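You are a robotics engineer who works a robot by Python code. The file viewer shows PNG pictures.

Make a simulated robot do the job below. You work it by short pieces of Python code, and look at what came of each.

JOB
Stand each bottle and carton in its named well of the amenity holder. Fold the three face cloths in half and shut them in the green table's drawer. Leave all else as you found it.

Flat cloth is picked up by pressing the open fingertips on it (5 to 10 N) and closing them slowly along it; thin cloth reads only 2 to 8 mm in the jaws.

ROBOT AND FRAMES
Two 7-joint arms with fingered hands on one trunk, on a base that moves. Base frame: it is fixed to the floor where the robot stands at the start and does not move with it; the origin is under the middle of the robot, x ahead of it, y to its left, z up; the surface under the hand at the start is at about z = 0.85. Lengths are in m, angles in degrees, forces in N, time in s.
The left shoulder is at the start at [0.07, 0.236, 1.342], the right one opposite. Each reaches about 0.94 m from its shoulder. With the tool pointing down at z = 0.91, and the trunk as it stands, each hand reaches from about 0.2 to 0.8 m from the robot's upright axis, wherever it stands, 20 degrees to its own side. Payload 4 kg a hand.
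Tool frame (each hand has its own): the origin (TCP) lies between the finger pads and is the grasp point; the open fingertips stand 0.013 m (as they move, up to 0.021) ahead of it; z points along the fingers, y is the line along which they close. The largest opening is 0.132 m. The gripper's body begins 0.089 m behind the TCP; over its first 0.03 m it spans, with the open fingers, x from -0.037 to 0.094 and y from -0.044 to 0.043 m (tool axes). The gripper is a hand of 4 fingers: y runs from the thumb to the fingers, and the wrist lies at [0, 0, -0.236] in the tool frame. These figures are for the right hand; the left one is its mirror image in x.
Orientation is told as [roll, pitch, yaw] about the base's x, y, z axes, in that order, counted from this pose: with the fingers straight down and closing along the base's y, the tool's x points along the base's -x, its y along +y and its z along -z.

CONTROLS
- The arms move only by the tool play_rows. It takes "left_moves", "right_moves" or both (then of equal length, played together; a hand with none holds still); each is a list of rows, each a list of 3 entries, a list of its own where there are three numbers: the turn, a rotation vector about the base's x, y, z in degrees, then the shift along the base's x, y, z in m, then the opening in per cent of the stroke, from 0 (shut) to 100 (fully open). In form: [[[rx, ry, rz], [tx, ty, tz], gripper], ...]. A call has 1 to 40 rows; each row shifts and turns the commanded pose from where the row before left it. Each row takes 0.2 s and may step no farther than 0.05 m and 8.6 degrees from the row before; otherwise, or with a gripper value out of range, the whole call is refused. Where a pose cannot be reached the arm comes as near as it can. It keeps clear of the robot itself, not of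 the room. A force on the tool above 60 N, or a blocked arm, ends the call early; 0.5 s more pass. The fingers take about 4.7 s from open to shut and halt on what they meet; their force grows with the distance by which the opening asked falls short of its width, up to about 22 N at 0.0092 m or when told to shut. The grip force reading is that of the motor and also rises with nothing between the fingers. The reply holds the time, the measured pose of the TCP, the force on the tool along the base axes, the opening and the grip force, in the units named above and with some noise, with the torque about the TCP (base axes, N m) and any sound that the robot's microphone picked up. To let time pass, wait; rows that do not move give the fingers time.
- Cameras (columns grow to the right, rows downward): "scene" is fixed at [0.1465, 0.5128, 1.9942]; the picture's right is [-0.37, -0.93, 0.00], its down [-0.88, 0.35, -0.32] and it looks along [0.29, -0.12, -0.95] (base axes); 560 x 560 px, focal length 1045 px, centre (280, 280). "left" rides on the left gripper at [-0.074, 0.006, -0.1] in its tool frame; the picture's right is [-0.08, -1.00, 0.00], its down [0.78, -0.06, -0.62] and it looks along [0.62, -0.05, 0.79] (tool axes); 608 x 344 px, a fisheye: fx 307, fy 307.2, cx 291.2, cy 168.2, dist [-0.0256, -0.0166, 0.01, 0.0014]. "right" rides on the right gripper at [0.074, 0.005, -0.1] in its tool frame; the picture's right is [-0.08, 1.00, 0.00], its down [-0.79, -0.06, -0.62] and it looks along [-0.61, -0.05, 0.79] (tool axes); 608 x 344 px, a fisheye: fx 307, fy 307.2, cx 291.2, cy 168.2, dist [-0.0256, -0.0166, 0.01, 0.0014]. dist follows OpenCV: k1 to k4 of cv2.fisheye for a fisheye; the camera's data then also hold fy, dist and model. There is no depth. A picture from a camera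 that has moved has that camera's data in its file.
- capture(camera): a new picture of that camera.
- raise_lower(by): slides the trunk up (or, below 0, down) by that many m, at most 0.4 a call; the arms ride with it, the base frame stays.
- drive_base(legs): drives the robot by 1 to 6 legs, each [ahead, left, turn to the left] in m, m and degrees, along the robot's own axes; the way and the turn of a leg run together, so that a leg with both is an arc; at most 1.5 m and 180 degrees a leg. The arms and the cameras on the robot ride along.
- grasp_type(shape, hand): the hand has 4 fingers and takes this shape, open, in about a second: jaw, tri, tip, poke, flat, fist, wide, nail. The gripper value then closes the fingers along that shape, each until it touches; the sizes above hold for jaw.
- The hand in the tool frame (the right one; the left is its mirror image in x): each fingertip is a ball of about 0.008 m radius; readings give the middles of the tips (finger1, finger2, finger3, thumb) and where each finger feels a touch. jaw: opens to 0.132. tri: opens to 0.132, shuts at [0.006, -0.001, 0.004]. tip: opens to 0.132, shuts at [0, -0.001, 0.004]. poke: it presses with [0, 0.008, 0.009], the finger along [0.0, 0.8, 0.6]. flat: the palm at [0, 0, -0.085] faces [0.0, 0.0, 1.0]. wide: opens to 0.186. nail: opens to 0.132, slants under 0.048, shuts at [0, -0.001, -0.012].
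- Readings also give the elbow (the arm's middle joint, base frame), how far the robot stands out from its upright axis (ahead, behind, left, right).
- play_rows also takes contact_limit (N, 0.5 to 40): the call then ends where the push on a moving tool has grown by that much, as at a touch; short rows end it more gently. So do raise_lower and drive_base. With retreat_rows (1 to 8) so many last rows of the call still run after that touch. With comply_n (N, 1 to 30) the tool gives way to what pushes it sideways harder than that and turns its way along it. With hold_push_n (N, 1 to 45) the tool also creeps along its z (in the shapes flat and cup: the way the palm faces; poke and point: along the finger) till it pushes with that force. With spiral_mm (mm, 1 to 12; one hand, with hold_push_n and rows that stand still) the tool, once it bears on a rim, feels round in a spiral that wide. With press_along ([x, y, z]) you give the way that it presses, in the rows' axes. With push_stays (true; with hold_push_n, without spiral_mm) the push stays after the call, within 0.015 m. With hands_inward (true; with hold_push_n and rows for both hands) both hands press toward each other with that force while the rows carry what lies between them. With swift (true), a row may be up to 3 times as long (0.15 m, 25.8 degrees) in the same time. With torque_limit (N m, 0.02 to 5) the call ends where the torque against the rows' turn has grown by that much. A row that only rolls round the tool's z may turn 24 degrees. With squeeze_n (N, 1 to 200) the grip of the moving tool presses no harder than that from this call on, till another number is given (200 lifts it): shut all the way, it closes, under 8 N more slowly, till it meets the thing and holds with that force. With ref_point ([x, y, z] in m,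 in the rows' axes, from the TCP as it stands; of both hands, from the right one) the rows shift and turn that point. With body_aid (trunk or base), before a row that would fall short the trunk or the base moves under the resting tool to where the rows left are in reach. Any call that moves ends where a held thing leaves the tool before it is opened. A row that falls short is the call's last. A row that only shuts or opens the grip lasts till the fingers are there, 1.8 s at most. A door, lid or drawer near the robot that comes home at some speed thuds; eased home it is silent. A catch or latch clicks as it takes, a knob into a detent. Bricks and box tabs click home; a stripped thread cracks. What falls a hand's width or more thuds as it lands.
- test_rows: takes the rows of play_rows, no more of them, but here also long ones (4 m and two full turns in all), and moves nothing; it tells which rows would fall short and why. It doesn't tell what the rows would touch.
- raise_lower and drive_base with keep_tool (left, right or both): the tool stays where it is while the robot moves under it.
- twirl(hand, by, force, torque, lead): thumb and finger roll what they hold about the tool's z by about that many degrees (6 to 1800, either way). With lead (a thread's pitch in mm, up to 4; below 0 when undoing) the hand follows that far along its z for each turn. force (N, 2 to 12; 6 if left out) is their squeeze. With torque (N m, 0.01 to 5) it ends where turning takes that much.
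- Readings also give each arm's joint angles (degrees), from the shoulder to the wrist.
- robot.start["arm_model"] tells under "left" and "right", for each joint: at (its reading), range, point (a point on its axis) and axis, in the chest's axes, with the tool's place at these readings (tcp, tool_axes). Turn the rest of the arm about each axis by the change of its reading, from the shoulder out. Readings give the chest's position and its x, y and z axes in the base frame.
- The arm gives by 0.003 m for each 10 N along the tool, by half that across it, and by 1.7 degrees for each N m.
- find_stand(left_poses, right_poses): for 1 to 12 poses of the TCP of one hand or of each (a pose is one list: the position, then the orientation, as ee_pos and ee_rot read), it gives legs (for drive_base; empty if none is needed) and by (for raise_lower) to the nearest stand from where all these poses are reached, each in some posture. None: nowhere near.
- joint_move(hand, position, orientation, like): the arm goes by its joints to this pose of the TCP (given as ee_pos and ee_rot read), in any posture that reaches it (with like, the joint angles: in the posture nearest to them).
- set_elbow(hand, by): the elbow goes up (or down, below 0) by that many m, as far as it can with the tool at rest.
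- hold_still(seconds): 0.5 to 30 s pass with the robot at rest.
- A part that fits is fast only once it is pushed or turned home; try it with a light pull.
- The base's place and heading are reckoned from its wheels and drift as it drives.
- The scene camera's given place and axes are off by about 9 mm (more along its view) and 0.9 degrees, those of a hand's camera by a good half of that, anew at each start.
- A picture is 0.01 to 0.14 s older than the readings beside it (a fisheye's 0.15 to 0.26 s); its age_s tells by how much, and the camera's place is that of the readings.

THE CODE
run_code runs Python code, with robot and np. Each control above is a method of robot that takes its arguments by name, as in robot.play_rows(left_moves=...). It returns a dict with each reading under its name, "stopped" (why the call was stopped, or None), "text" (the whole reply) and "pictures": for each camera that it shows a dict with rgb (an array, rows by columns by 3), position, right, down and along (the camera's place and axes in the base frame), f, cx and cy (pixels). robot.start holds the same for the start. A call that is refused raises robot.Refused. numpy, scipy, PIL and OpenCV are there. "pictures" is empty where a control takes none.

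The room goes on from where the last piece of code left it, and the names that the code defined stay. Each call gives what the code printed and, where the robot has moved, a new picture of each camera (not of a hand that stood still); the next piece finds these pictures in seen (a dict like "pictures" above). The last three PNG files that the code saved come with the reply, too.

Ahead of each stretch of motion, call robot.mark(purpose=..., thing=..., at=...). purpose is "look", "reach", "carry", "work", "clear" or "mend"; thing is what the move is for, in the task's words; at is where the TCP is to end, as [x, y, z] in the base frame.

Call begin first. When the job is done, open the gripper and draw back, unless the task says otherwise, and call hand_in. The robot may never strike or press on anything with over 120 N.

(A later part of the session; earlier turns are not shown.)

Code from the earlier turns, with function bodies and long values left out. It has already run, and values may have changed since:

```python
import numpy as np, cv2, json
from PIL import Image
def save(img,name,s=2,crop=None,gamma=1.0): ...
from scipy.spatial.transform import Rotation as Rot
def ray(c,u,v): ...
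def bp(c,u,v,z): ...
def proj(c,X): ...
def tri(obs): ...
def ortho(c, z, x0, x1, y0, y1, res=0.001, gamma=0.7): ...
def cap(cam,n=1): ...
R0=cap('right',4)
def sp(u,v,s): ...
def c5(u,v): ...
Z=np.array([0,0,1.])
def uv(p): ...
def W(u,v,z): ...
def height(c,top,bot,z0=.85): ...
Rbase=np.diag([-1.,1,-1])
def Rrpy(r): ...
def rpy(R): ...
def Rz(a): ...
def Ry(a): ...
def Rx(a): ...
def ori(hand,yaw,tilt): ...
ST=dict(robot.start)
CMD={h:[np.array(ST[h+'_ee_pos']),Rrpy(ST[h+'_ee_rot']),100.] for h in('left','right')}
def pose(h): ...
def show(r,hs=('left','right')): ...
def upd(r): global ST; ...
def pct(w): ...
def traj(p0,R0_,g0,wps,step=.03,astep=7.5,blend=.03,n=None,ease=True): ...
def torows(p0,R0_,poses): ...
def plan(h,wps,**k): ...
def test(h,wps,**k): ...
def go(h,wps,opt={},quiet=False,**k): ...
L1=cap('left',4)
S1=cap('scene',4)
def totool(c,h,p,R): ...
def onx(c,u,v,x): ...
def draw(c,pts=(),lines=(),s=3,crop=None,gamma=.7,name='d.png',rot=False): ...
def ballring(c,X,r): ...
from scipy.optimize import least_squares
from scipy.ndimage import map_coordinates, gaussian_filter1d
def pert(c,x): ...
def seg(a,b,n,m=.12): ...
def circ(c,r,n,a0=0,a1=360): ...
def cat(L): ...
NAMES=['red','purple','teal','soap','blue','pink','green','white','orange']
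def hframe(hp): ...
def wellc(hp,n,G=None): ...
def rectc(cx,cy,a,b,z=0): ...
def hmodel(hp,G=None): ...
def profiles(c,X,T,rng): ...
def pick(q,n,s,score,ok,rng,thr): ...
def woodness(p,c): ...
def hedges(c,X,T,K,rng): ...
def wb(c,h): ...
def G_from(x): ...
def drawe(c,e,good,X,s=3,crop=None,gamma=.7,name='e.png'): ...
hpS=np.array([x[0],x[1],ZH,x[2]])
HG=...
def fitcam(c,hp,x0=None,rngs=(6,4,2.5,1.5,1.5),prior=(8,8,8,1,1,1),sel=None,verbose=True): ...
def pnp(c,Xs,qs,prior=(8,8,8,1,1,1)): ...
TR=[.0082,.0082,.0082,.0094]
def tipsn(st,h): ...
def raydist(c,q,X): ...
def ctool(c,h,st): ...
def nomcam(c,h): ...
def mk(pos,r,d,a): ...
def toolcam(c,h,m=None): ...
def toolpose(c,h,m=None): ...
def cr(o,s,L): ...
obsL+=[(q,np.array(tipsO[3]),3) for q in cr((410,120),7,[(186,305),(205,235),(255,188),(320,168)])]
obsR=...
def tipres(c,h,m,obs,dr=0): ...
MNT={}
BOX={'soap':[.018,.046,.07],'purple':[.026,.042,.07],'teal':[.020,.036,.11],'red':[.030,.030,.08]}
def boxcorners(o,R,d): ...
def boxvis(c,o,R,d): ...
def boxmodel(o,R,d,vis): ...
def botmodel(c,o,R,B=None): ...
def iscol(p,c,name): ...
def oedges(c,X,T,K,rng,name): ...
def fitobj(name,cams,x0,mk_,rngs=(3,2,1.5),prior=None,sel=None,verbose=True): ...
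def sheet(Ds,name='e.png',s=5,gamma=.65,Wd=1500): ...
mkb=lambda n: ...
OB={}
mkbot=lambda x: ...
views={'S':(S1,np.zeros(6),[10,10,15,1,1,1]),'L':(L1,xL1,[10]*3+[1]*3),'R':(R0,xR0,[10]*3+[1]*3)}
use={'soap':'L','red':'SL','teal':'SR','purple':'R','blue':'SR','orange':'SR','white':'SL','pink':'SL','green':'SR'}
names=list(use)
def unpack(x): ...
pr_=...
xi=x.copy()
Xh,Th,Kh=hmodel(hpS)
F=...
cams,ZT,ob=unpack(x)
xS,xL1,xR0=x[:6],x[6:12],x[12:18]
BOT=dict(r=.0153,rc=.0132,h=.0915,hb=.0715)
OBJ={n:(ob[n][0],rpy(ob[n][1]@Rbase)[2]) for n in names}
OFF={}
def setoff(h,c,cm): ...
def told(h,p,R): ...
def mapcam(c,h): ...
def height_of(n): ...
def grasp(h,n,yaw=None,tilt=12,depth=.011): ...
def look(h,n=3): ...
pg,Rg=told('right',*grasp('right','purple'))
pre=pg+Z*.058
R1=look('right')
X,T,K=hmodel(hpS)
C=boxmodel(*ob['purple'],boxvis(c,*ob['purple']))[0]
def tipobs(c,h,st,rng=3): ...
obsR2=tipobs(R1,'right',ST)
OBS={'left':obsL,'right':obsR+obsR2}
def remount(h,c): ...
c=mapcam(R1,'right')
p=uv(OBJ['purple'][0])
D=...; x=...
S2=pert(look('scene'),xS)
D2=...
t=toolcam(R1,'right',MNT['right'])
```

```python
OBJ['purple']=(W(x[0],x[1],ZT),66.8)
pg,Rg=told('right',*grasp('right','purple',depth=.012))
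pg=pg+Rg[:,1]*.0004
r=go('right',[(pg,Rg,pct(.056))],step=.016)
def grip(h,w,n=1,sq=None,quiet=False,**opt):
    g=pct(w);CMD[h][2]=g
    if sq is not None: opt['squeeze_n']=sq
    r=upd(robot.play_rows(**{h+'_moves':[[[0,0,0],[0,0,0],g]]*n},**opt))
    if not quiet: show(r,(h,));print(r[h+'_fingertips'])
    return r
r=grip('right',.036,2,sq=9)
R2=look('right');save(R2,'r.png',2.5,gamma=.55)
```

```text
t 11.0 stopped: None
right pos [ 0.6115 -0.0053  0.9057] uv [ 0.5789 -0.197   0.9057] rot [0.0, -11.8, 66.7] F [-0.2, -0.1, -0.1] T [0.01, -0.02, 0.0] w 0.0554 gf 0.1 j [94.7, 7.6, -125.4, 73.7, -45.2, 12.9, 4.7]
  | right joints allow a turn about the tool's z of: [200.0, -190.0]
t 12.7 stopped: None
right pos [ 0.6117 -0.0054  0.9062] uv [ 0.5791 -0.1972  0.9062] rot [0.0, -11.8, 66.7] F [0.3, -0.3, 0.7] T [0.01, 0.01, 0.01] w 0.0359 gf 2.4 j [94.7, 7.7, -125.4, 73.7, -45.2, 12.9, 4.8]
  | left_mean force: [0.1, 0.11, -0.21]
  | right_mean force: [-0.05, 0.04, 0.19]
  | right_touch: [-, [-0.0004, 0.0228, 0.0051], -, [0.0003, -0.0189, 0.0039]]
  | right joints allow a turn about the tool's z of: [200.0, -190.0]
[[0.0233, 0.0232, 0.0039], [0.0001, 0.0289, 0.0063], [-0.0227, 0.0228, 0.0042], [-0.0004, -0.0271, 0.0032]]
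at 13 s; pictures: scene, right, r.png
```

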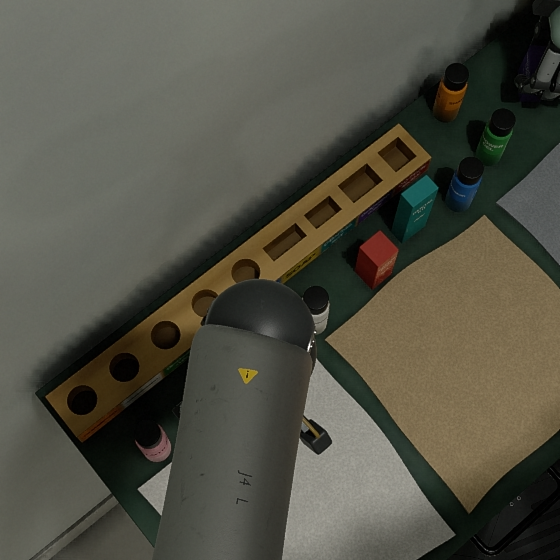

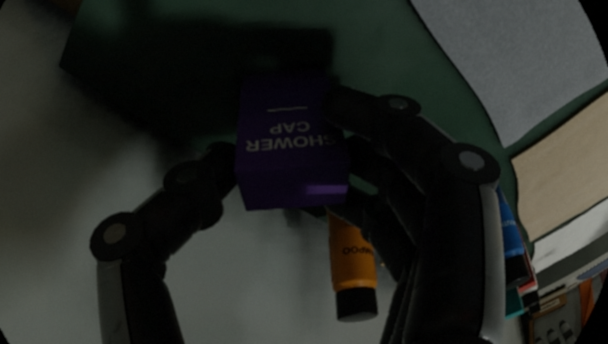

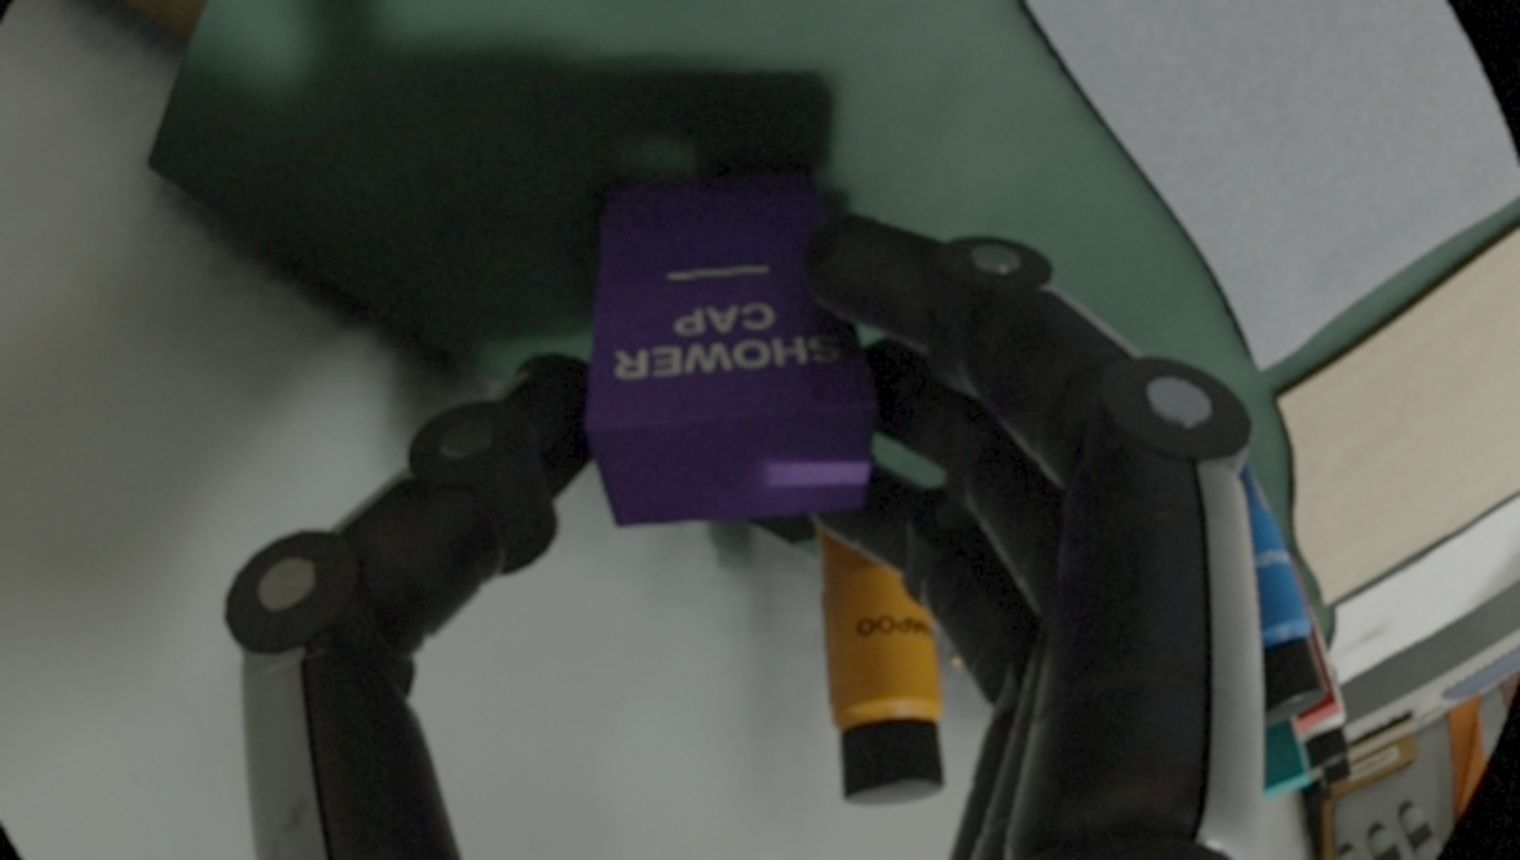

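```python
HELD={}
def dims(n): return BOX[n] if n in BOX else BOT
def inhand(c,h,n,guess,prior=(.003,.003,.0015,2,3,2),rngs=(5,4,3,2,1.5),sel=None):
    """guess: (o,R) of the item in the tool frame; turn is about the grip point"""
    t=toolcam(c,h,MNT[h]);o0,Rr=guess;piv=Rr.T@(np.array([0,0,.0045])-o0)
    def mk_(x):
        R=Rr@Rot.from_rotvec(np.radians(x[3:6])).as_matrix()
        return o0+Rr@piv+Rr@x[:3]-R@piv,R,dims(n)
    x,D=fitobj(n,[t],np.zeros(6),mk_,prior=np.array(prior),rngs=rngs,sel=sel)
    o,R,_=mk_(x);return (o,R),D
def expect(h,n,c):
    pt,Rt_=toolpose(c,h);p=pt+OFF[h][0];R=OFF[h][1]@Rt_
    return R.T@(OBJ[n][0]-p),R.T@Rz(OBJ[n][1])
g=expect('right','purple',R2);print(g[0])
HELD['right'],D=inhand(R2,'right','purple',g);sheet(D,gamma=.5)
def place(h,n,dz,hold=None,yaw=None):
    """map pose of the tool that puts the item's bottom dz over the holder top"""
    o,Rr=hold or HELD[h]
    Rw=Rz(hpS[3])
    if n not in BOX:
        Rn=ori(h,hpS[3] if yaw is None else yaw,12);a=Rn@Rr[:,2];ax=np.cross(a,Z)
        R=Rot.from_rotvec(ax/max(np.linalg.norm(ax),1e-9)*np.arcsin(np.linalg.norm(ax))).as_matrix()@Rn
    else: R=Rw@Rr.T
    return wellc(hpS,n)+Z*dz-R@o,R
ph,Rh=told('right',*place('right','purple',.010));print(uv(ph),rpy(Rh))
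p,R=pose('right')
wr=[(p+Z*.125,R,pct(.032)),(ph*[1,1,0]+Z*(p[2]+.125),Rh),(ph,Rh)]
test('right',wr)
```

```text
[ 0.0087 -0.0009  0.0541]
purple [ 0.0005  0.004   0.0009 -3.7093  0.471  -1.297 ] n [34] med 0.18 inl 0.94
[0.6049 0.055  0.946 ] [  3.6481 -12.1141  18.6754]
16 right hand would fall short: row 13, 14 (row 13: joint 2 at its end (1 is at the shoulder); short by 0.012 m and 2.0 degrees; no clear posture reaches the last pose from here; it does with the base 0.1 m ahead and 0.0 to the left; it does with the tool turned by [14.0, 5.0, 3.0] degrees about the base axes; with body_aid the robot looks for a place from which the rows are in reach)
right fingertips at the last pose, as now bent (base frame): [[0.529, 0.257, 0.939], [0.549, 0.27, 0.942], [0.572, 0.271, 0.949], [0.567, 0.217, 0.942]]
at 13 s; pictures: scene, t.png, e.png
```

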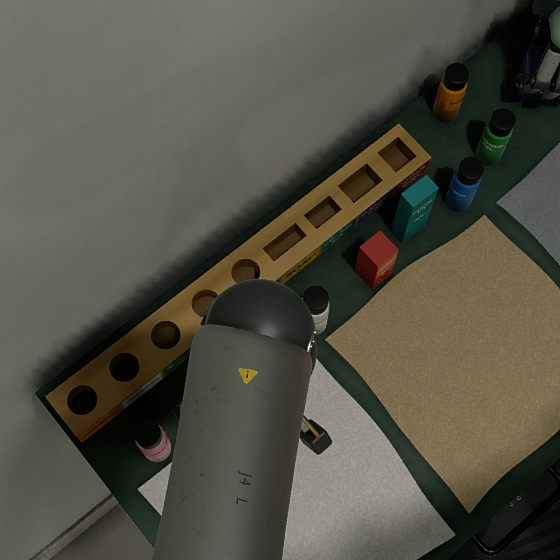

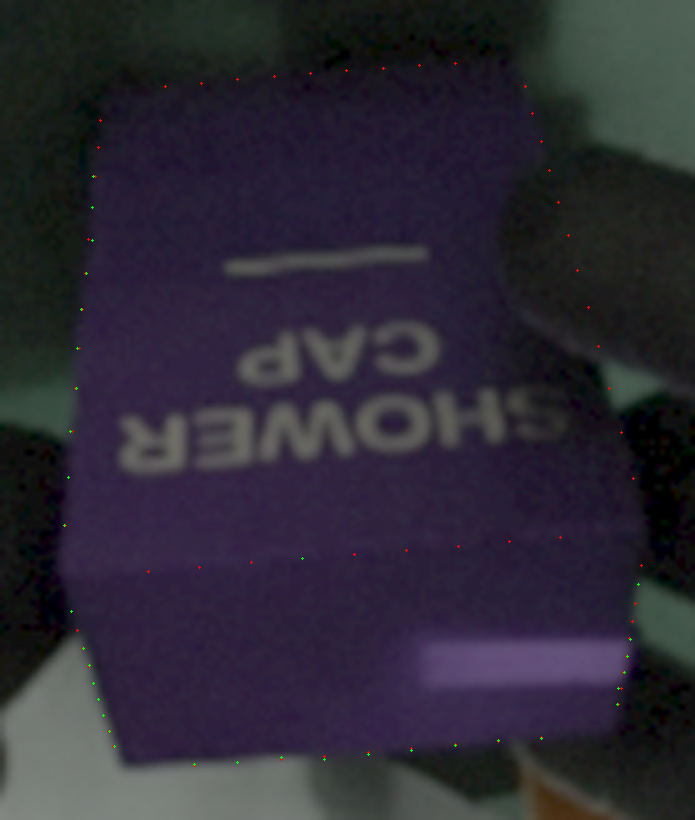

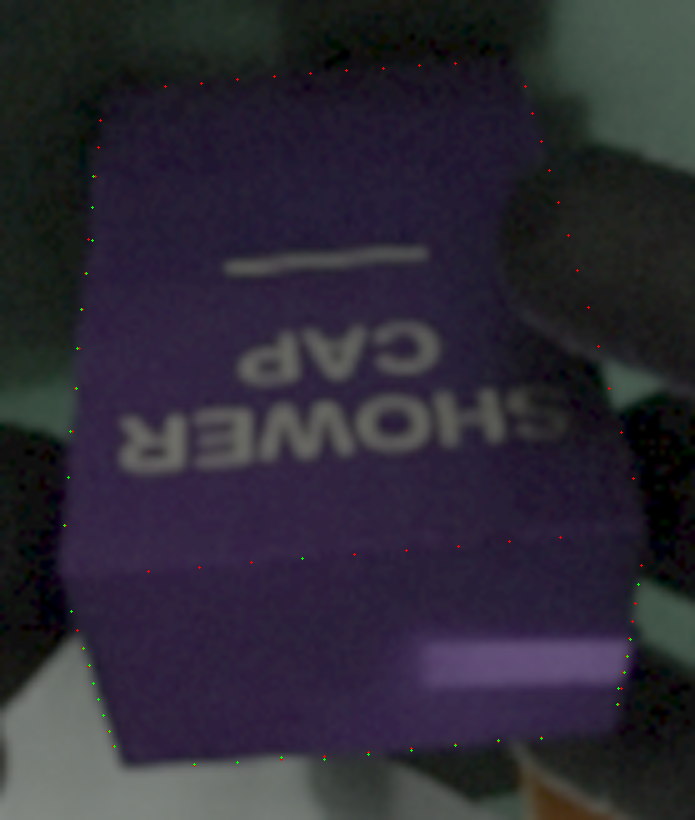

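```python
AM=robot.start['arm_model']
def fk(h,q,full=False):
    m=AM[h];R=np.eye(3);t=np.zeros(3);pts=[];axs=[]
    for i in range(7):
        a=R@np.array(m['axis'][i]);a/=np.linalg.norm(a);p=R@np.array(m['point'][i])+t
        pts.append(p);axs.append(a)
        Q=Rot.from_rotvec(a*np.radians(q[i]-m['at'][i])).as_matrix()
        R=Q@R;t=Q@(t-p)+p
    P_=R@np.array(m['tcp'])+t;Rt_=R@np.array(m['tool_axes']).T
    return (P_,Rt_,np.array(pts),np.array(axs)) if full else (P_,Rt_)
def ik(h,p,R,q0,base=(0,0,0),zc=1.342,margin=3,it=80):
    Rb=Rz(base[2]);p=Rb.T@(p-np.array([base[0],base[1],zc]))-[.005,0,0];R=Rb.T@R
    lo,hi=np.array(AM[h]['range']).T;lo=lo+margin;hi=hi-margin;q=np.clip(np.array(q0,float),lo,hi)
    for _ in range(it):
        P_,Rt_,pts,axs=fk(h,q,True)
        e=np.r_[p-P_,.3*Rot.from_matrix(R@Rt_.T).as_rotvec()]
        if np.linalg.norm(e)<2e-4:break
        J=np.vstack([np.cross(axs,P_-pts).T,.3*axs.T])
        for _2 in range(2):
            dq=J.T@np.linalg.solve(J@J.T+4e-4*np.eye(6),e)
            blk=((q<=lo)&(dq<0))|((q>=hi)&(dq>0));J[:,blk]=0
        dq=np.degrees(dq);dq*=min(1,15/max(abs(dq).max(),1e-9));q=np.clip(q+dq,lo,hi)
    return q,np.linalg.norm(e)
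print(fk('right',ST['right_joint angles'])[0]+np.array(ST['chest position']),ST['right_ee_pos'],ST['chest position'])
def reach(base,zc=1.342):
    out=[]
    for h,lst in[('right',[('purple',1),('red',1),('teal',1),('teal',0),('red',0)]),('left',[('soap',1),('teal',0),('red',1),('orange',0),('green',0),('blue',0),('orange',1),('pink',0)])]:
        for n,wl_ in lst:
            es=[]
            for dz in(0,.11):
                p=(wellc(hpS,n)*[1,1,0]+Z*ZT if wl_ else OBJ[n][0])+Z*(height_of(n)-.01+dz)
                q,e=ik(h,p-OFF[h][0],ori(h,18.3,12),ST[h+'_joint angles'],base,zc);es.append(e)
            out.append('%s:%s%d %.0f(%.0f)'%(h[0],n,wl_,max(es)*1000,q[3]))
    print(base,zc,' '.join(out))
for b in[(0,0,0),(0,0,10),(0,0,18),(0.03,0.03,0),(0,.06,0)]:
    for zc in(1.342,1.27): reach(b,zc)
pi_,Ri=told('right',*place('right','purple',-.028))
print(robot.find_stand(right_poses=[[*ph,*rpy(Rh)],[*pi_,*rpy(Ri)],[ph[0],ph[1],1.02,*rpy(Rh)]])['text'])
```

```text
[ 0.6101 -0.0068  0.91  ] [0.6117, -0.0054, 0.9062] [0.0042, 0.0026, 1.342]
(0, 0, 0) 1.342 r:purple1 40(51) r:red1 11(48) r:teal1 76(58) r:teal0 2(66) r:red0 45(70) l:soap1 0(109) l:teal0 0(120) l:red1 0(98) l:orange0 0(80) l:green0 0(97) l:blue0 0(112) l:orange1 0(97) l:pink0 0(119)
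(0, 0, 0) 1.27 r:purple1 38(55) r:red1 8(51) r:teal1 79(60) r:teal0 2(67) r:red0 40(72) l:soap1 0(114) l:teal0 0(120) l:red1 23(106) l:orange0 90(106) l:green0 80(116) l:blue0 32(119) l:orange1 0(99) l:pink0 0(120)
(0, 0, 10) 1.342 r:purple1 0(55) r:red1 0(67) r:teal1 24(49) r:teal0 0(81) r:red0 0(70) l:soap1 0(100) l:teal0 0(108) l:red1 0(86) l:orange0 0(66) l:green0 0(86) l:blue0 0(102) l:orange1 0(93) l:pink0 0(113)
(0, 0, 10) 1.27 r:purple1 0(56) r:red1 0(67) r:teal1 24(52) r:teal0 0(80) r:red0 0(71) l:soap1 0(105) l:teal0 40(117) l:red1 86(109) l:orange0 154(110) l:green0 139(118) l:blue0 88(120) l:orange1 0(93) l:pink0 0(114)
(0, 0, 18) 1.342 r:purple1 0(68) r:red1 0(78) r:teal1 0(56) r:teal0 0(90) r:red0 0(80) l:soap1 0(90) l:teal0 0(100) l:red1 0(75) l:orange0 0(52) l:green0 0(76) l:blue0 0(93) l:orange1 0(80) l:pink0 0(109)
(0, 0, 18) 1.27 r:purple1 0(69) r:red1 0(79) r:teal1 0(55) r:teal0 0(90) r:red0 0(81) l:soap1 34(103) l:teal0 86(118) l:red1 137(113) l:orange0 210(108) l:green0 230(121) l:blue0 133(120) l:orange1 0(88) l:pink0 0(110)
(0.03, 0.03, 0) 1.342 r:purple1 13(57) r:red1 0(68) r:teal1 51(63) r:teal0 0(82) r:red0 20(77) l:soap1 0(117) l:teal0 9(126) l:red1 0(104) l:orange0 0(86) l:green0 0(101) l:blue0 0(116) l:orange1 0(108) l:pink0 0(128)
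(0.03, 0.03, 0) 1.27 r:purple1 12(60) r:red1 0(68) r:teal1 45(64) r:teal0 0(82) r:red0 20(79) l:soap1 0(122) l:teal0 0(125) l:red1 30(112) l:orange0 97(111) l:green0 93(121) l:blue0 46(125) l:orange1 0(109) l:pink0 0(129)
(0, 0.06, 0) 1.342 r:purple1 2(56) r:red1 0(67) r:teal1 30(57) r:teal0 0(83) r:red0 0(74) l:soap1 0(111) l:teal0 0(115) l:red1 0(94) l:orange0 0(74) l:green0 0(90) l:blue0 0(107) l:orange1 0(107) l:pink0 0(128)
(0, 0.06, 0) 1.27 r:purple1 0(58) r:red1 0(67) r:teal1 30(60) r:teal0 0(83) r:red0 0(76) l:soap1 0(116) l:teal0 23(120) l:red1 59(110) l:orange0 126(109) l:green0 120(118) l:blue0 71(121) l:orange1 0(108) l:pink0 0(129)
legs: [[0.075, 0.075, 0.0]]
by: 0.0
at 13 s; pictures: scene
```

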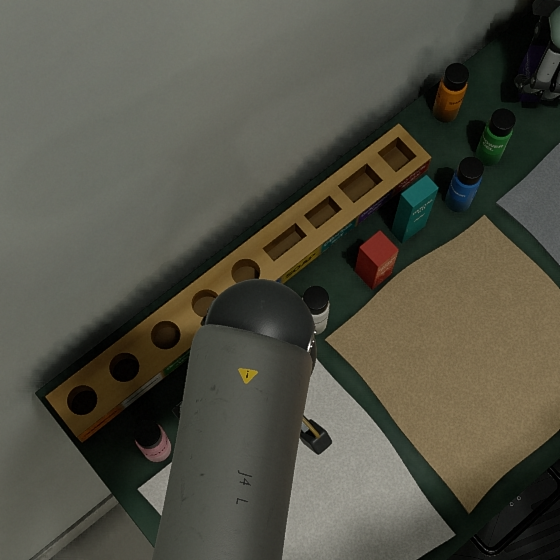

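```python
def follow(h,poses,q0,base,zc=1.342,margin=3):
    q=np.array(q0,float);worst=0;Q=[]
    for p,R,*_ in poses:
        q,e=ik(h,p,R,q,base,zc,margin,it=25);worst=max(worst,e);Q.append(q)
    return np.array(Q),worst
for du,dv,a in[(0,.09,0),(0,.09,5),(.02,.09,5),(0,.12,3),(0,.07,8),(.02,.10,0)]:
    b=(*W(du,dv,0)[:2],a)
    ps=traj(p+W(du,dv,0),R,0,[(p+W(du,dv,.125),Rh),(ph*[1,1,0]+Z*1.03,Rh),(pi_,Rh)])
    Q,e=follow('right',ps,ST['right_joint angles'],b)
    pl,Rl=pose('left');Ro=ori('left',18.3,12)
    po=OBJ['orange'][0]+Z*.08-OFF['left'][0]
    ps=traj(pl+W(du,dv,0),Rl,0,[(po+Z*.11,Ro),(po,Ro)])
    Q2,e2=follow('left',ps,ST['left_joint angles'],b)
    print(du,dv,a,'R',round(e*1000),Q[-1].round(),'L',round(e2*1000),Q2[-1].round())
```

```text
0 0.09 0 R 0 [  87.  -17. -117.   53.  -57.    5.   56.] L 1 [  86.   -2. -108.   54.  -70.   -4.   76.]
0 0.09 5 R 0 [  89.   -9. -117.   62.  -57.    2.   60.] L 0 [  85.  -11. -109.   43.  -70.   -1.   70.]
0.02 0.09 5 R 0 [  89.   -6. -116.   68.  -57.   -1.   63.] L 0 [  86.   -9. -109.   51.  -70.   -3.   75.]
0 0.12 3 R 0 [  89.   -7. -117.   62.  -56.    3.   57.] L 0 [  85.  -15. -111.   35.  -70.    2.   69.]
0 0.07 8 R 0 [  89.   -7. -117.   64.  -57.    2.   63.] L 0 [  85.  -12. -108.   44.  -70.   -2.   68.]
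0.02 0.1 0 R 0 [  88.  -12. -116.   62.  -57.    2.   59.] L 1 [  87.   -2. -109.   57.  -70.   -4.   80.]
at 13 s; pictures: none, as the robot has not moved
```

```python
robot.mark(purpose='carry',thing='shower cap carton',at=pi_.tolist())
grip('right',.0325,1,quiet=True)
p,R=pose('right')
Rmid=Rot.from_rotvec(Rot.from_matrix(Rh@R.T).as_rotvec()*.6).as_matrix()@R
r=go('right',[(p+Z*.05,R),(p+W(0,.02,.122),Rmid)],step=.025,blend=.02)
print(r['right_fingertips'])
r=upd(robot.drive_base(legs=[[-.022,.088,3]]));show(r);print(r['robot x, y, heading'],r['stands out'])
R3=look('right');L2=look('left')
c=mapcam(R3,'right');X,T,K=hmodel(hpS)
drawe(c,np.zeros((0,2)),np.zeros(0,bool),X,2.5,None,.55)
```

```text
t 15.3 stopped: None
right pos [0.6052 0.0138 1.0286] uv [ 0.5789 -0.1769  1.0286] rot [2.2, -12.4, 37.8] F [0.0, 0.2, -0.2] T [-0.03, -0.01, 0.0] w 0.0342 gf 4.5 j [104.3, 10.6, -113.6, 83.5, -59.0, 10.5, 37.4]
  | right_touch: [-, [0.0003, 0.0236, 0.005], -, [0.0001, -0.0195, 0.0048]]
  | right joints allow a turn about the tool's z of: [140.0, -230.0]
[[0.0231, 0.0234, 0.004], [-0.0003, 0.0287, 0.0059], [-0.0232, 0.0221, 0.0039], [0.0001, -0.0261, 0.0044]]
t 17.1 stopped: None
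left pos [0.3244 0.5657 1.0002] uv [0.4856 0.4352 1.0002] rot [0.3, 11.8, -158.6] F [0.6, 0.2, -0.4] T [-0.02, 0.09, -0.01] w 0.0655 gf 0.1 j [5.6, 104.2, -23.0, 130.3, -60.7, -9.7, 54.4]
right pos [0.5774 0.1363 1.0285] uv [ 0.591  -0.0519  1.0285] rot [2.1, -12.4, 41.1] F [-0.4, 0.0, -0.2] T [0.0, -0.07, -0.03] w 0.0347 gf 5.2 j [104.3, 10.7, -113.7, 83.5, -58.9, 10.6, 37.3]
  | right_touch: [-, [0.0003, 0.0229, 0.0052], -, [-0.0002, -0.0189, 0.004]]
[-0.0224, 0.0896, 3.4] [0.65, 0.29, 0.66, 0.35]
at 17 s; pictures: scene, right, left, e.png
```

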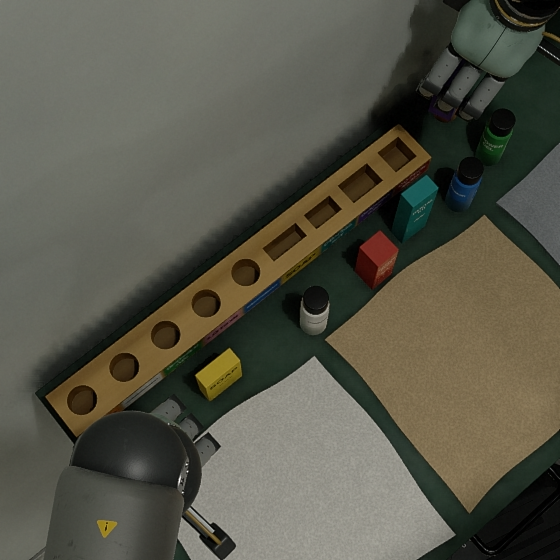

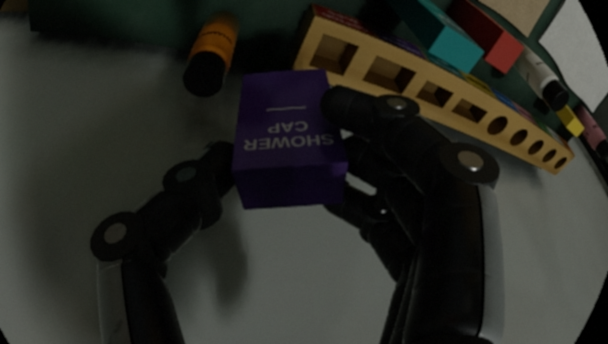

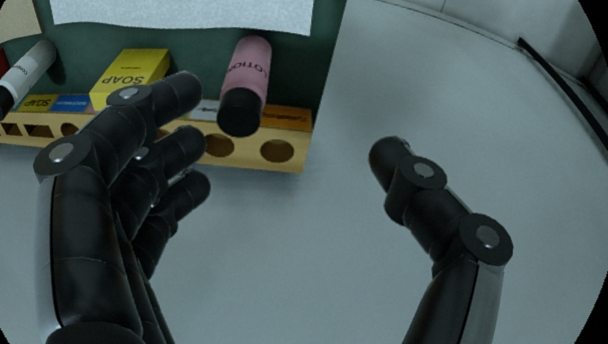

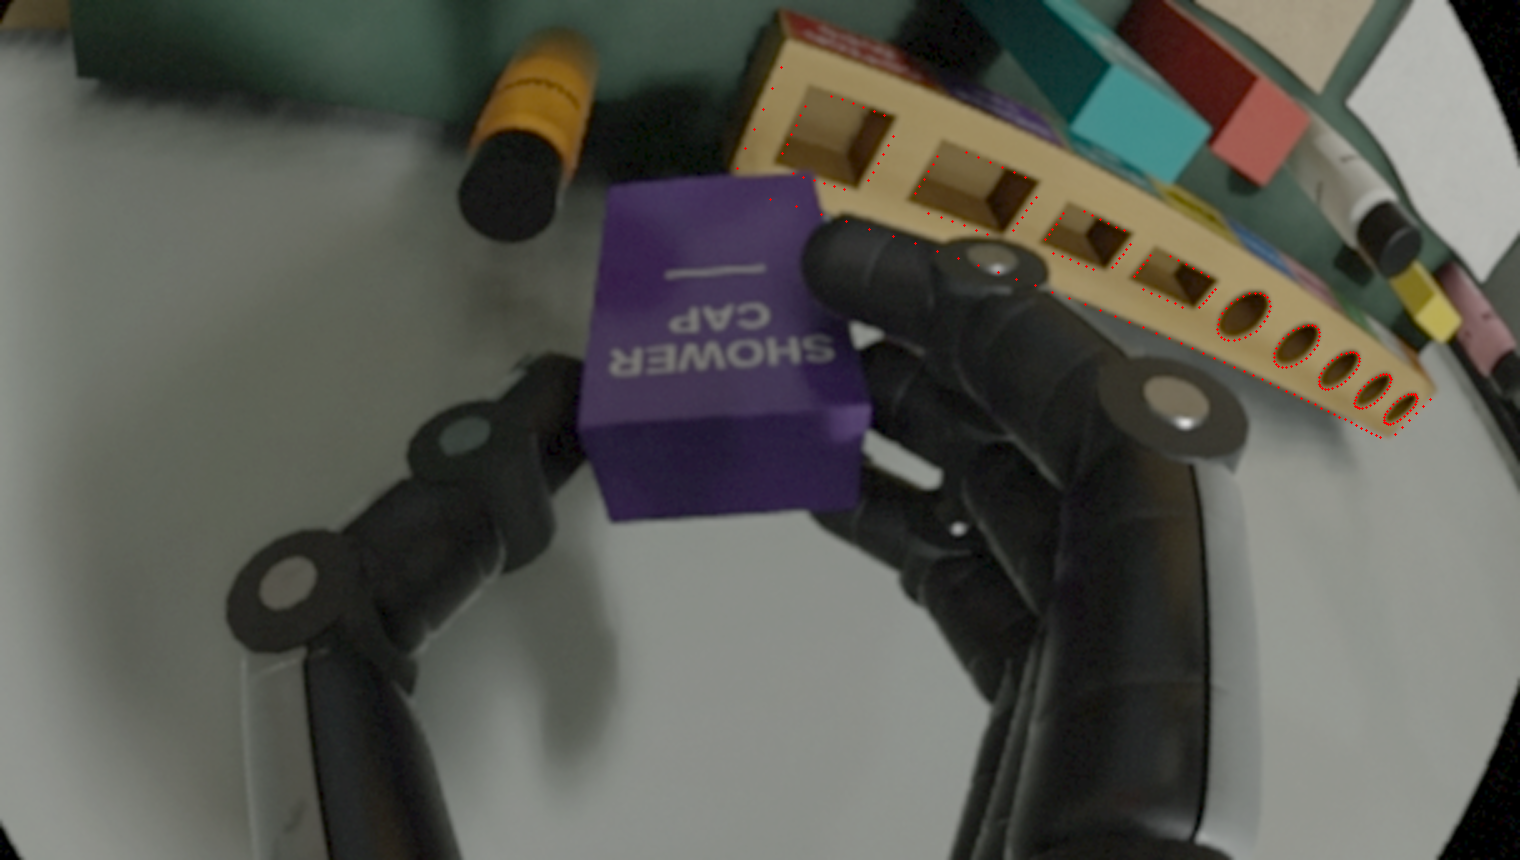

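```python
def localise(c,h,rngs=(6,4,2.5,1.5,1.5),sel=None):
    c0=mapcam(c,h);x,ed,X=fitcam(c0,hpS,rngs=rngs,prior=(4,4,4,.4,.4,.4),sel=sel);cm=pert(c0,x);setoff(h,c,cm)
    return cm,[(cm,ed[0],ed[2],X)]
R3m,D1=localise(R3,'right');L2m,D2=localise(L2,'left')
HELD['right'],D=inhand(R3,'right','purple',HELD['right'],prior=(.003,.003,.0015,3,3,3))
print(HELD['right'][0])
sheet(D1+D2+D,s=4)
def labels(cm,v0,v1,name='lab.png'):
    o,Rh_=hframe(hpS);res=.00025
    vv,zz=np.meshgrid(np.arange(v1,v0,-res),np.arange(0.002,-.036,-res))
    X=o+np.stack([np.full(vv.size,-HG['dep']/2),vv.ravel(),zz.ravel()],1)@Rh_.T
    q=proj(cm,X).astype(np.float32);im=cv2.remap(np.ascontiguousarray(cm['rgb']),q[:,0].reshape(vv.shape),q[:,1].reshape(vv.shape),cv2.INTER_CUBIC)
    return (255*(im/255.)**.7).astype(np.uint8)
S3=pert(look('scene',4),xS)
Image.fromarray(np.vstack([labels(c,-.09,.26) for c in(L2m,pert(L1,xL1),S3)])).save('lab.png')
```

```text
cam [ 2.1744 -3.7428 -0.0973 -1.2404 -0.0188 -0.4071] n 284 inl 216 med 0.2212038587390512
right told [ 0.5903 -0.0525  1.0281] map-told [5.0924 1.558  1.8001] [ 0.5039 -1.3745  0.4703]
cam [ 3.8292 -2.6531 -0.1184 -0.4727 -0.1035 -0.0646] n 137 inl 136 med 0.09785543900349641
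left told [0.4854 0.4351 1.0008] map-told [ 4.06   15.8645  4.1682] [ 0.8578 -0.6026  0.3523]
purple [-0.0002 -0.0008 -0.0006  1.422  -0.1541  0.0856] n [61] med 0.18 inl 0.92
[0.0086 0.0002 0.0536]
at 17 s; pictures: t.png, e.png, lab.png
```

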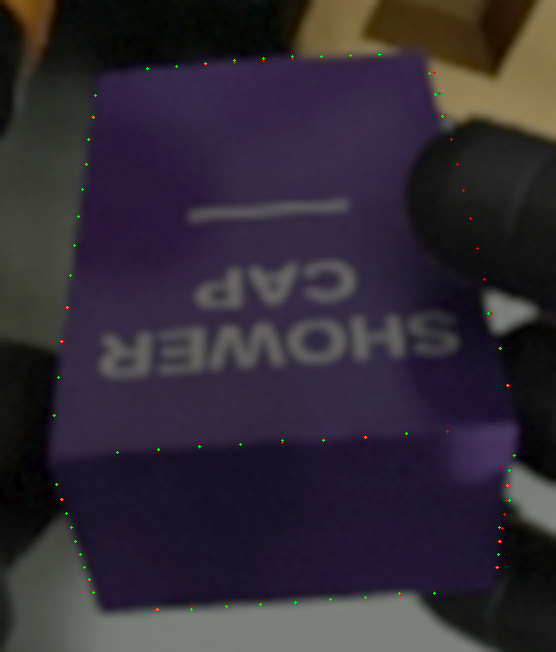

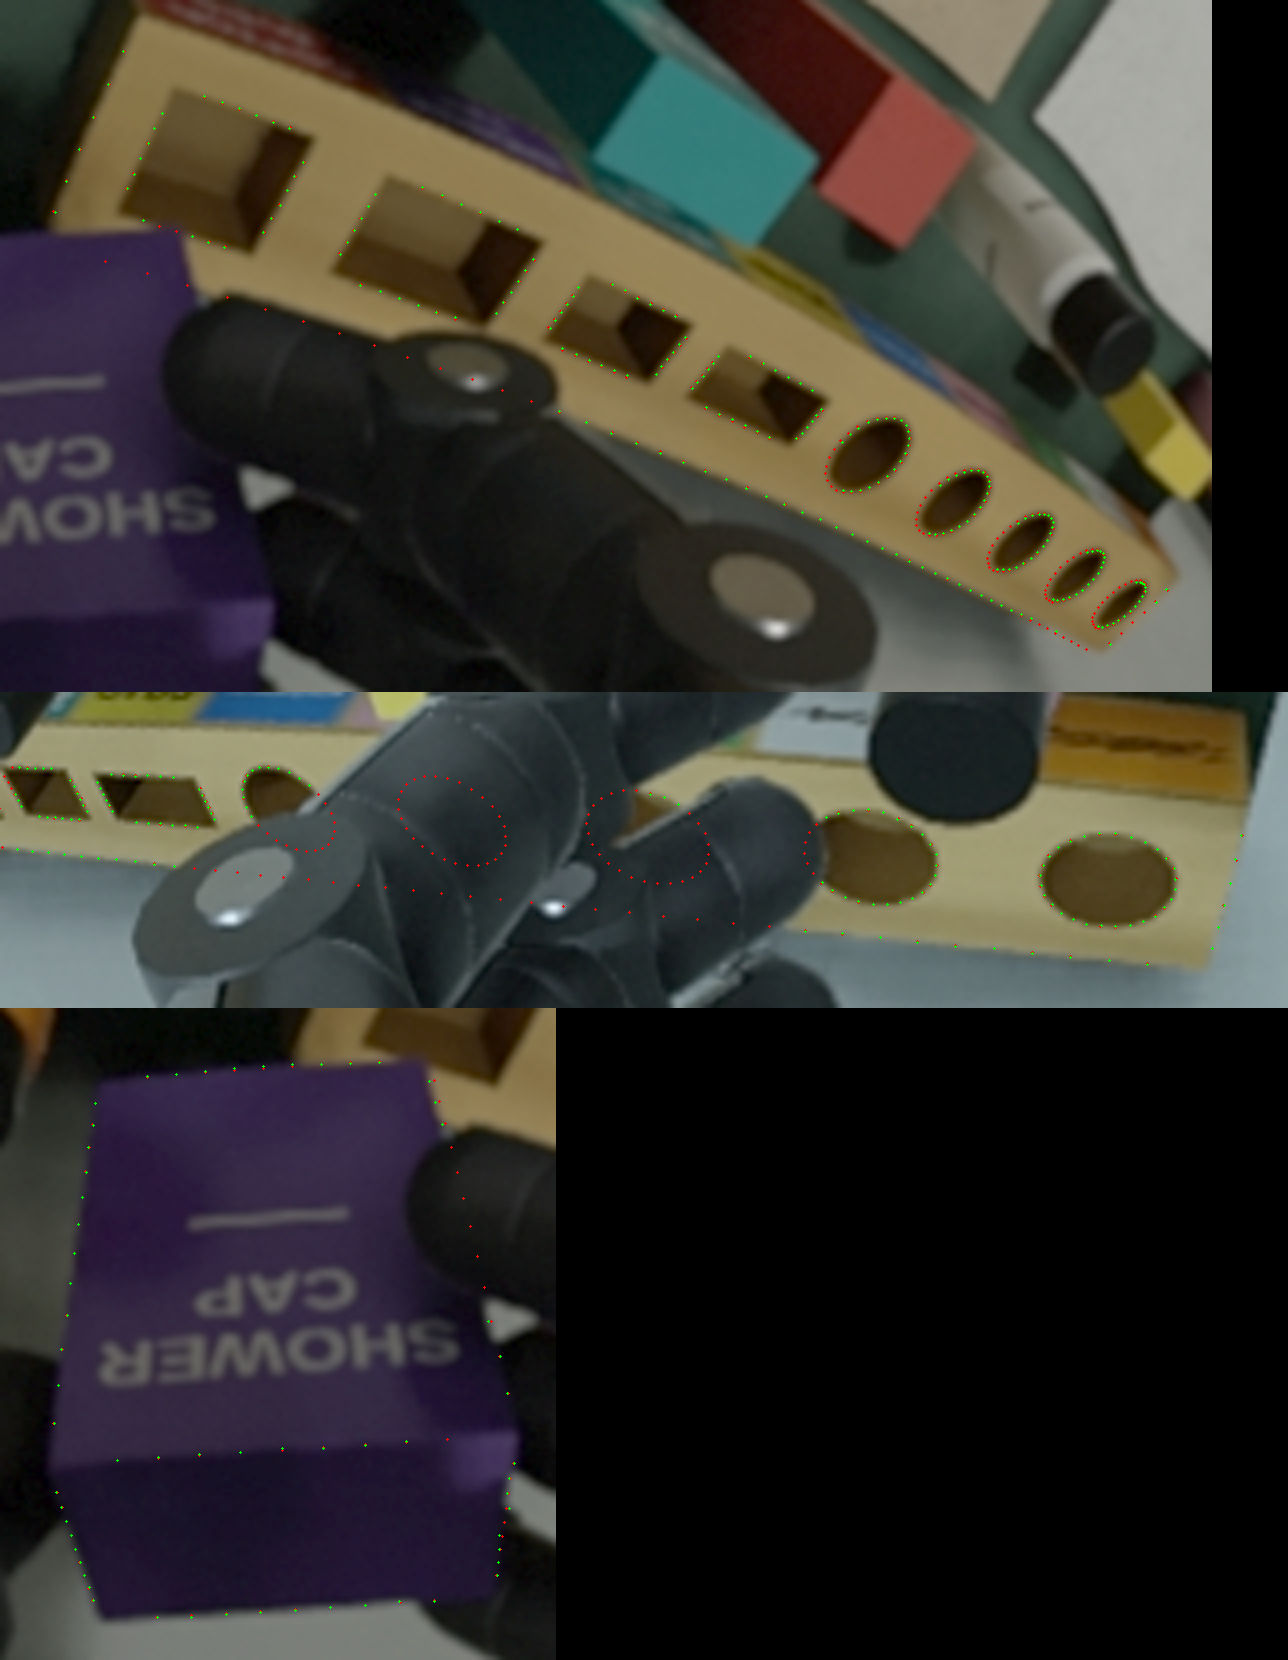

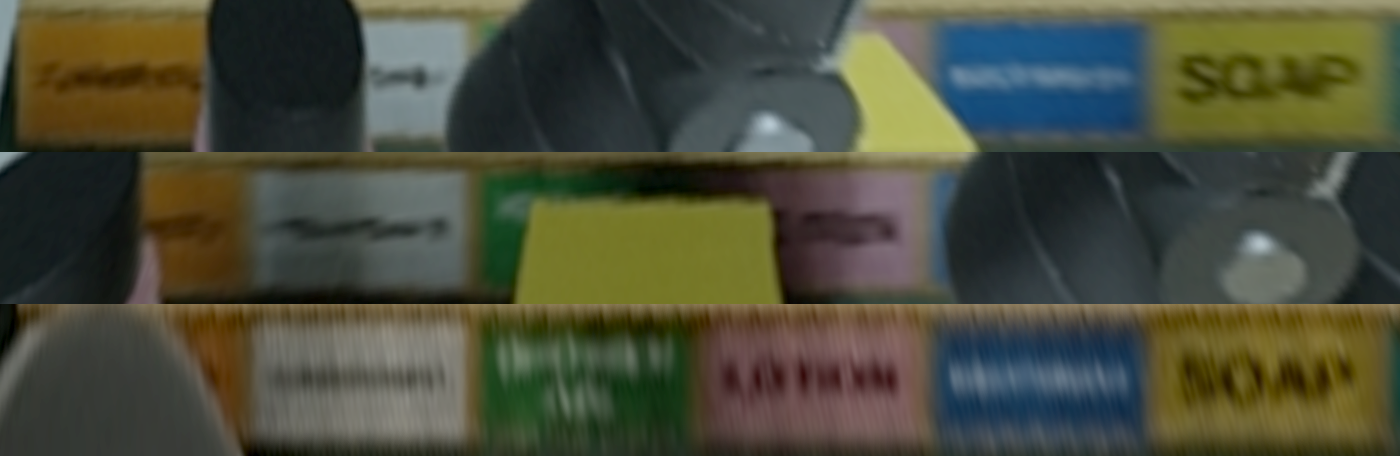

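```python
def fitcam(c,hp,x0=None,rngs=(6,4,2.5,1.5,1.5),prior=(8,8,8,1,1,1),sel=None,verbose=True,pw=1.2):
    x=np.zeros(7);X,T,K=hmodel(hp);sg=np.where(K<10,1.,-1.)
    for rng in rngs:
        e,n,good=hedges(pert(c,x),X,T,K,rng)
        if sel is not None: good&=sel(X,K)
        g=lambda x:((proj(pert(c,x),X[good])-e[good])*n[good]).sum(1)+x[6]*sg[good]
        fs=max(.25,rng/6)
        def f(x):
            r=g(x);return np.r_[np.sign(r)*fs*np.sqrt(np.log1p((r/fs)**2)),pw*x[:6]/prior,x[6]/.5]
        res=least_squares(f,x);x=res.x
    r=g(x)
    if verbose: print('cam',x.round(2),'n',good.sum(),'inl',(abs(r)<.5).sum(),'med %.2f'%np.median(abs(r)))
    gg=good.copy(); gg[good]=abs(r)<.6
    return x[:6],(e,n,gg),X
setoff('right',R0,pert(R0,xR0));R3m,D1=localise(R3,'right')
setoff('left',L1,pert(L1,xL1));L2m,D2=localise(L2,'left')
ph,Rh=told('right',*place('right','purple',.012));print(uv(ph),rpy(Rh))
wr=[(ph*[1,1,0]+Z*1.02,Rh),(ph,Rh)]
test('right',wr+[(ph-Z*.04,Rh)])
```

```text
right told [ 0.5381 -0.148   0.9727] map-told [ 6.5305 -0.23    2.4804] [ 0.0012 -0.1856  0.2738]
cam [ 1.66  0.98  1.28 -0.08 -0.06 -0.02  0.35] n 284 inl 266 med 0.17
right told [ 0.5903 -0.0525  1.0281] map-told [7.6392 1.7763 2.6037] [ 0.0054 -0.2777  0.2374]
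left told [0.4997 0.3145 1.0003] map-told [ 5.716  12.4561  5.4148] [ 0.7532 -0.1268  0.3842]
cam [ 2.98 -0.4  -0.52 -0.04  0.06 -0.02  0.1 ] n 138 inl 136 med 0.07
left told [0.4854 0.4351 1.0008] map-told [ 4.6892 15.4514  5.4928] [ 0.7962 -0.1524  0.4453]
[0.604  0.0539 0.9485] [  2.2234 -11.8487  18.9277]
8 every row is in reach
right fingertips at the last pose, as now bent (base frame): [[0.529, 0.254, 0.901], [0.548, 0.267, 0.905], [0.572, 0.269, 0.91], [0.567, 0.215, 0.904]]
at 17 s; pictures: scene
```

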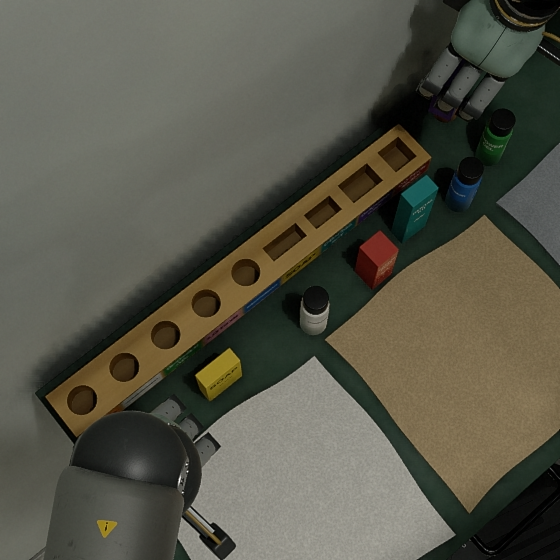

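```python
def check(h,n,s=4,verbose=True):
    c=look(h);cm,D1=localise(c,h,rngs=(4,2.5,1.5,1.5))
    HELD[h],D=inhand(c,h,n,HELD[h],prior=(.002,.002,.0006,2,2,2),rngs=(4,3,2,1.5))
    pm,Rm=toolpose(cm,h,MNT[h]);o=pm+Rm@HELD[h][0];R=Rm@HELD[h][1]
    e=uv(o-wellc(hpS,n))*1000;rv=np.degrees(Rot.from_matrix(Rz(hpS[3]).T@R).as_rotvec()) if n in BOX else np.degrees(uv(R[:,2])[:2])
    print('bottom-well mm',e.round(1),'turn',rv.round(1))
    sheet(D1+D,s=s,gamma=.55)
    return c,e,rv
r=go('right',wr,step=.025,blend=.04)
R4,e,rv=check('right','purple')
```

```text
t 19.8 stopped: None
right pos [0.5567 0.2404 0.9491] uv [0.604  0.0534 0.9491] rot [2.0, -11.8, 18.9] F [-0.2, 0.1, -0.4] T [-0.01, -0.05, -0.01] w 0.0347 gf 5.2 j [93.3, -9.3, -113.6, 65.2, -61.4, 3.4, 61.3]
  | right_touch: [-, [-0.0005, 0.0224, 0.0049], -, [-0.0002, -0.0188, 0.0037]]
  | right joints allow a turn about the tool's z of: [130.0, -260.0]
cam [ 0.09 -1.43  1.55 -0.09  0.04 -0.13  0.21] n 179 inl 173 med 0.15
right told [0.6037 0.053  0.9487] map-told [8.057  2.0087 0.6715] [-0.0409 -0.3915  0.3542]
purple [ 0.0003 -0.0001  0.0001 -0.0623  0.7832  0.5117] n [59] med 0.18 inl 0.95
bottom-well mm [-0.2 -1.2 10.3] turn [-0.5  0.7  0.7]
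at 20 s; pictures: scene, right, t.png, e.png
```

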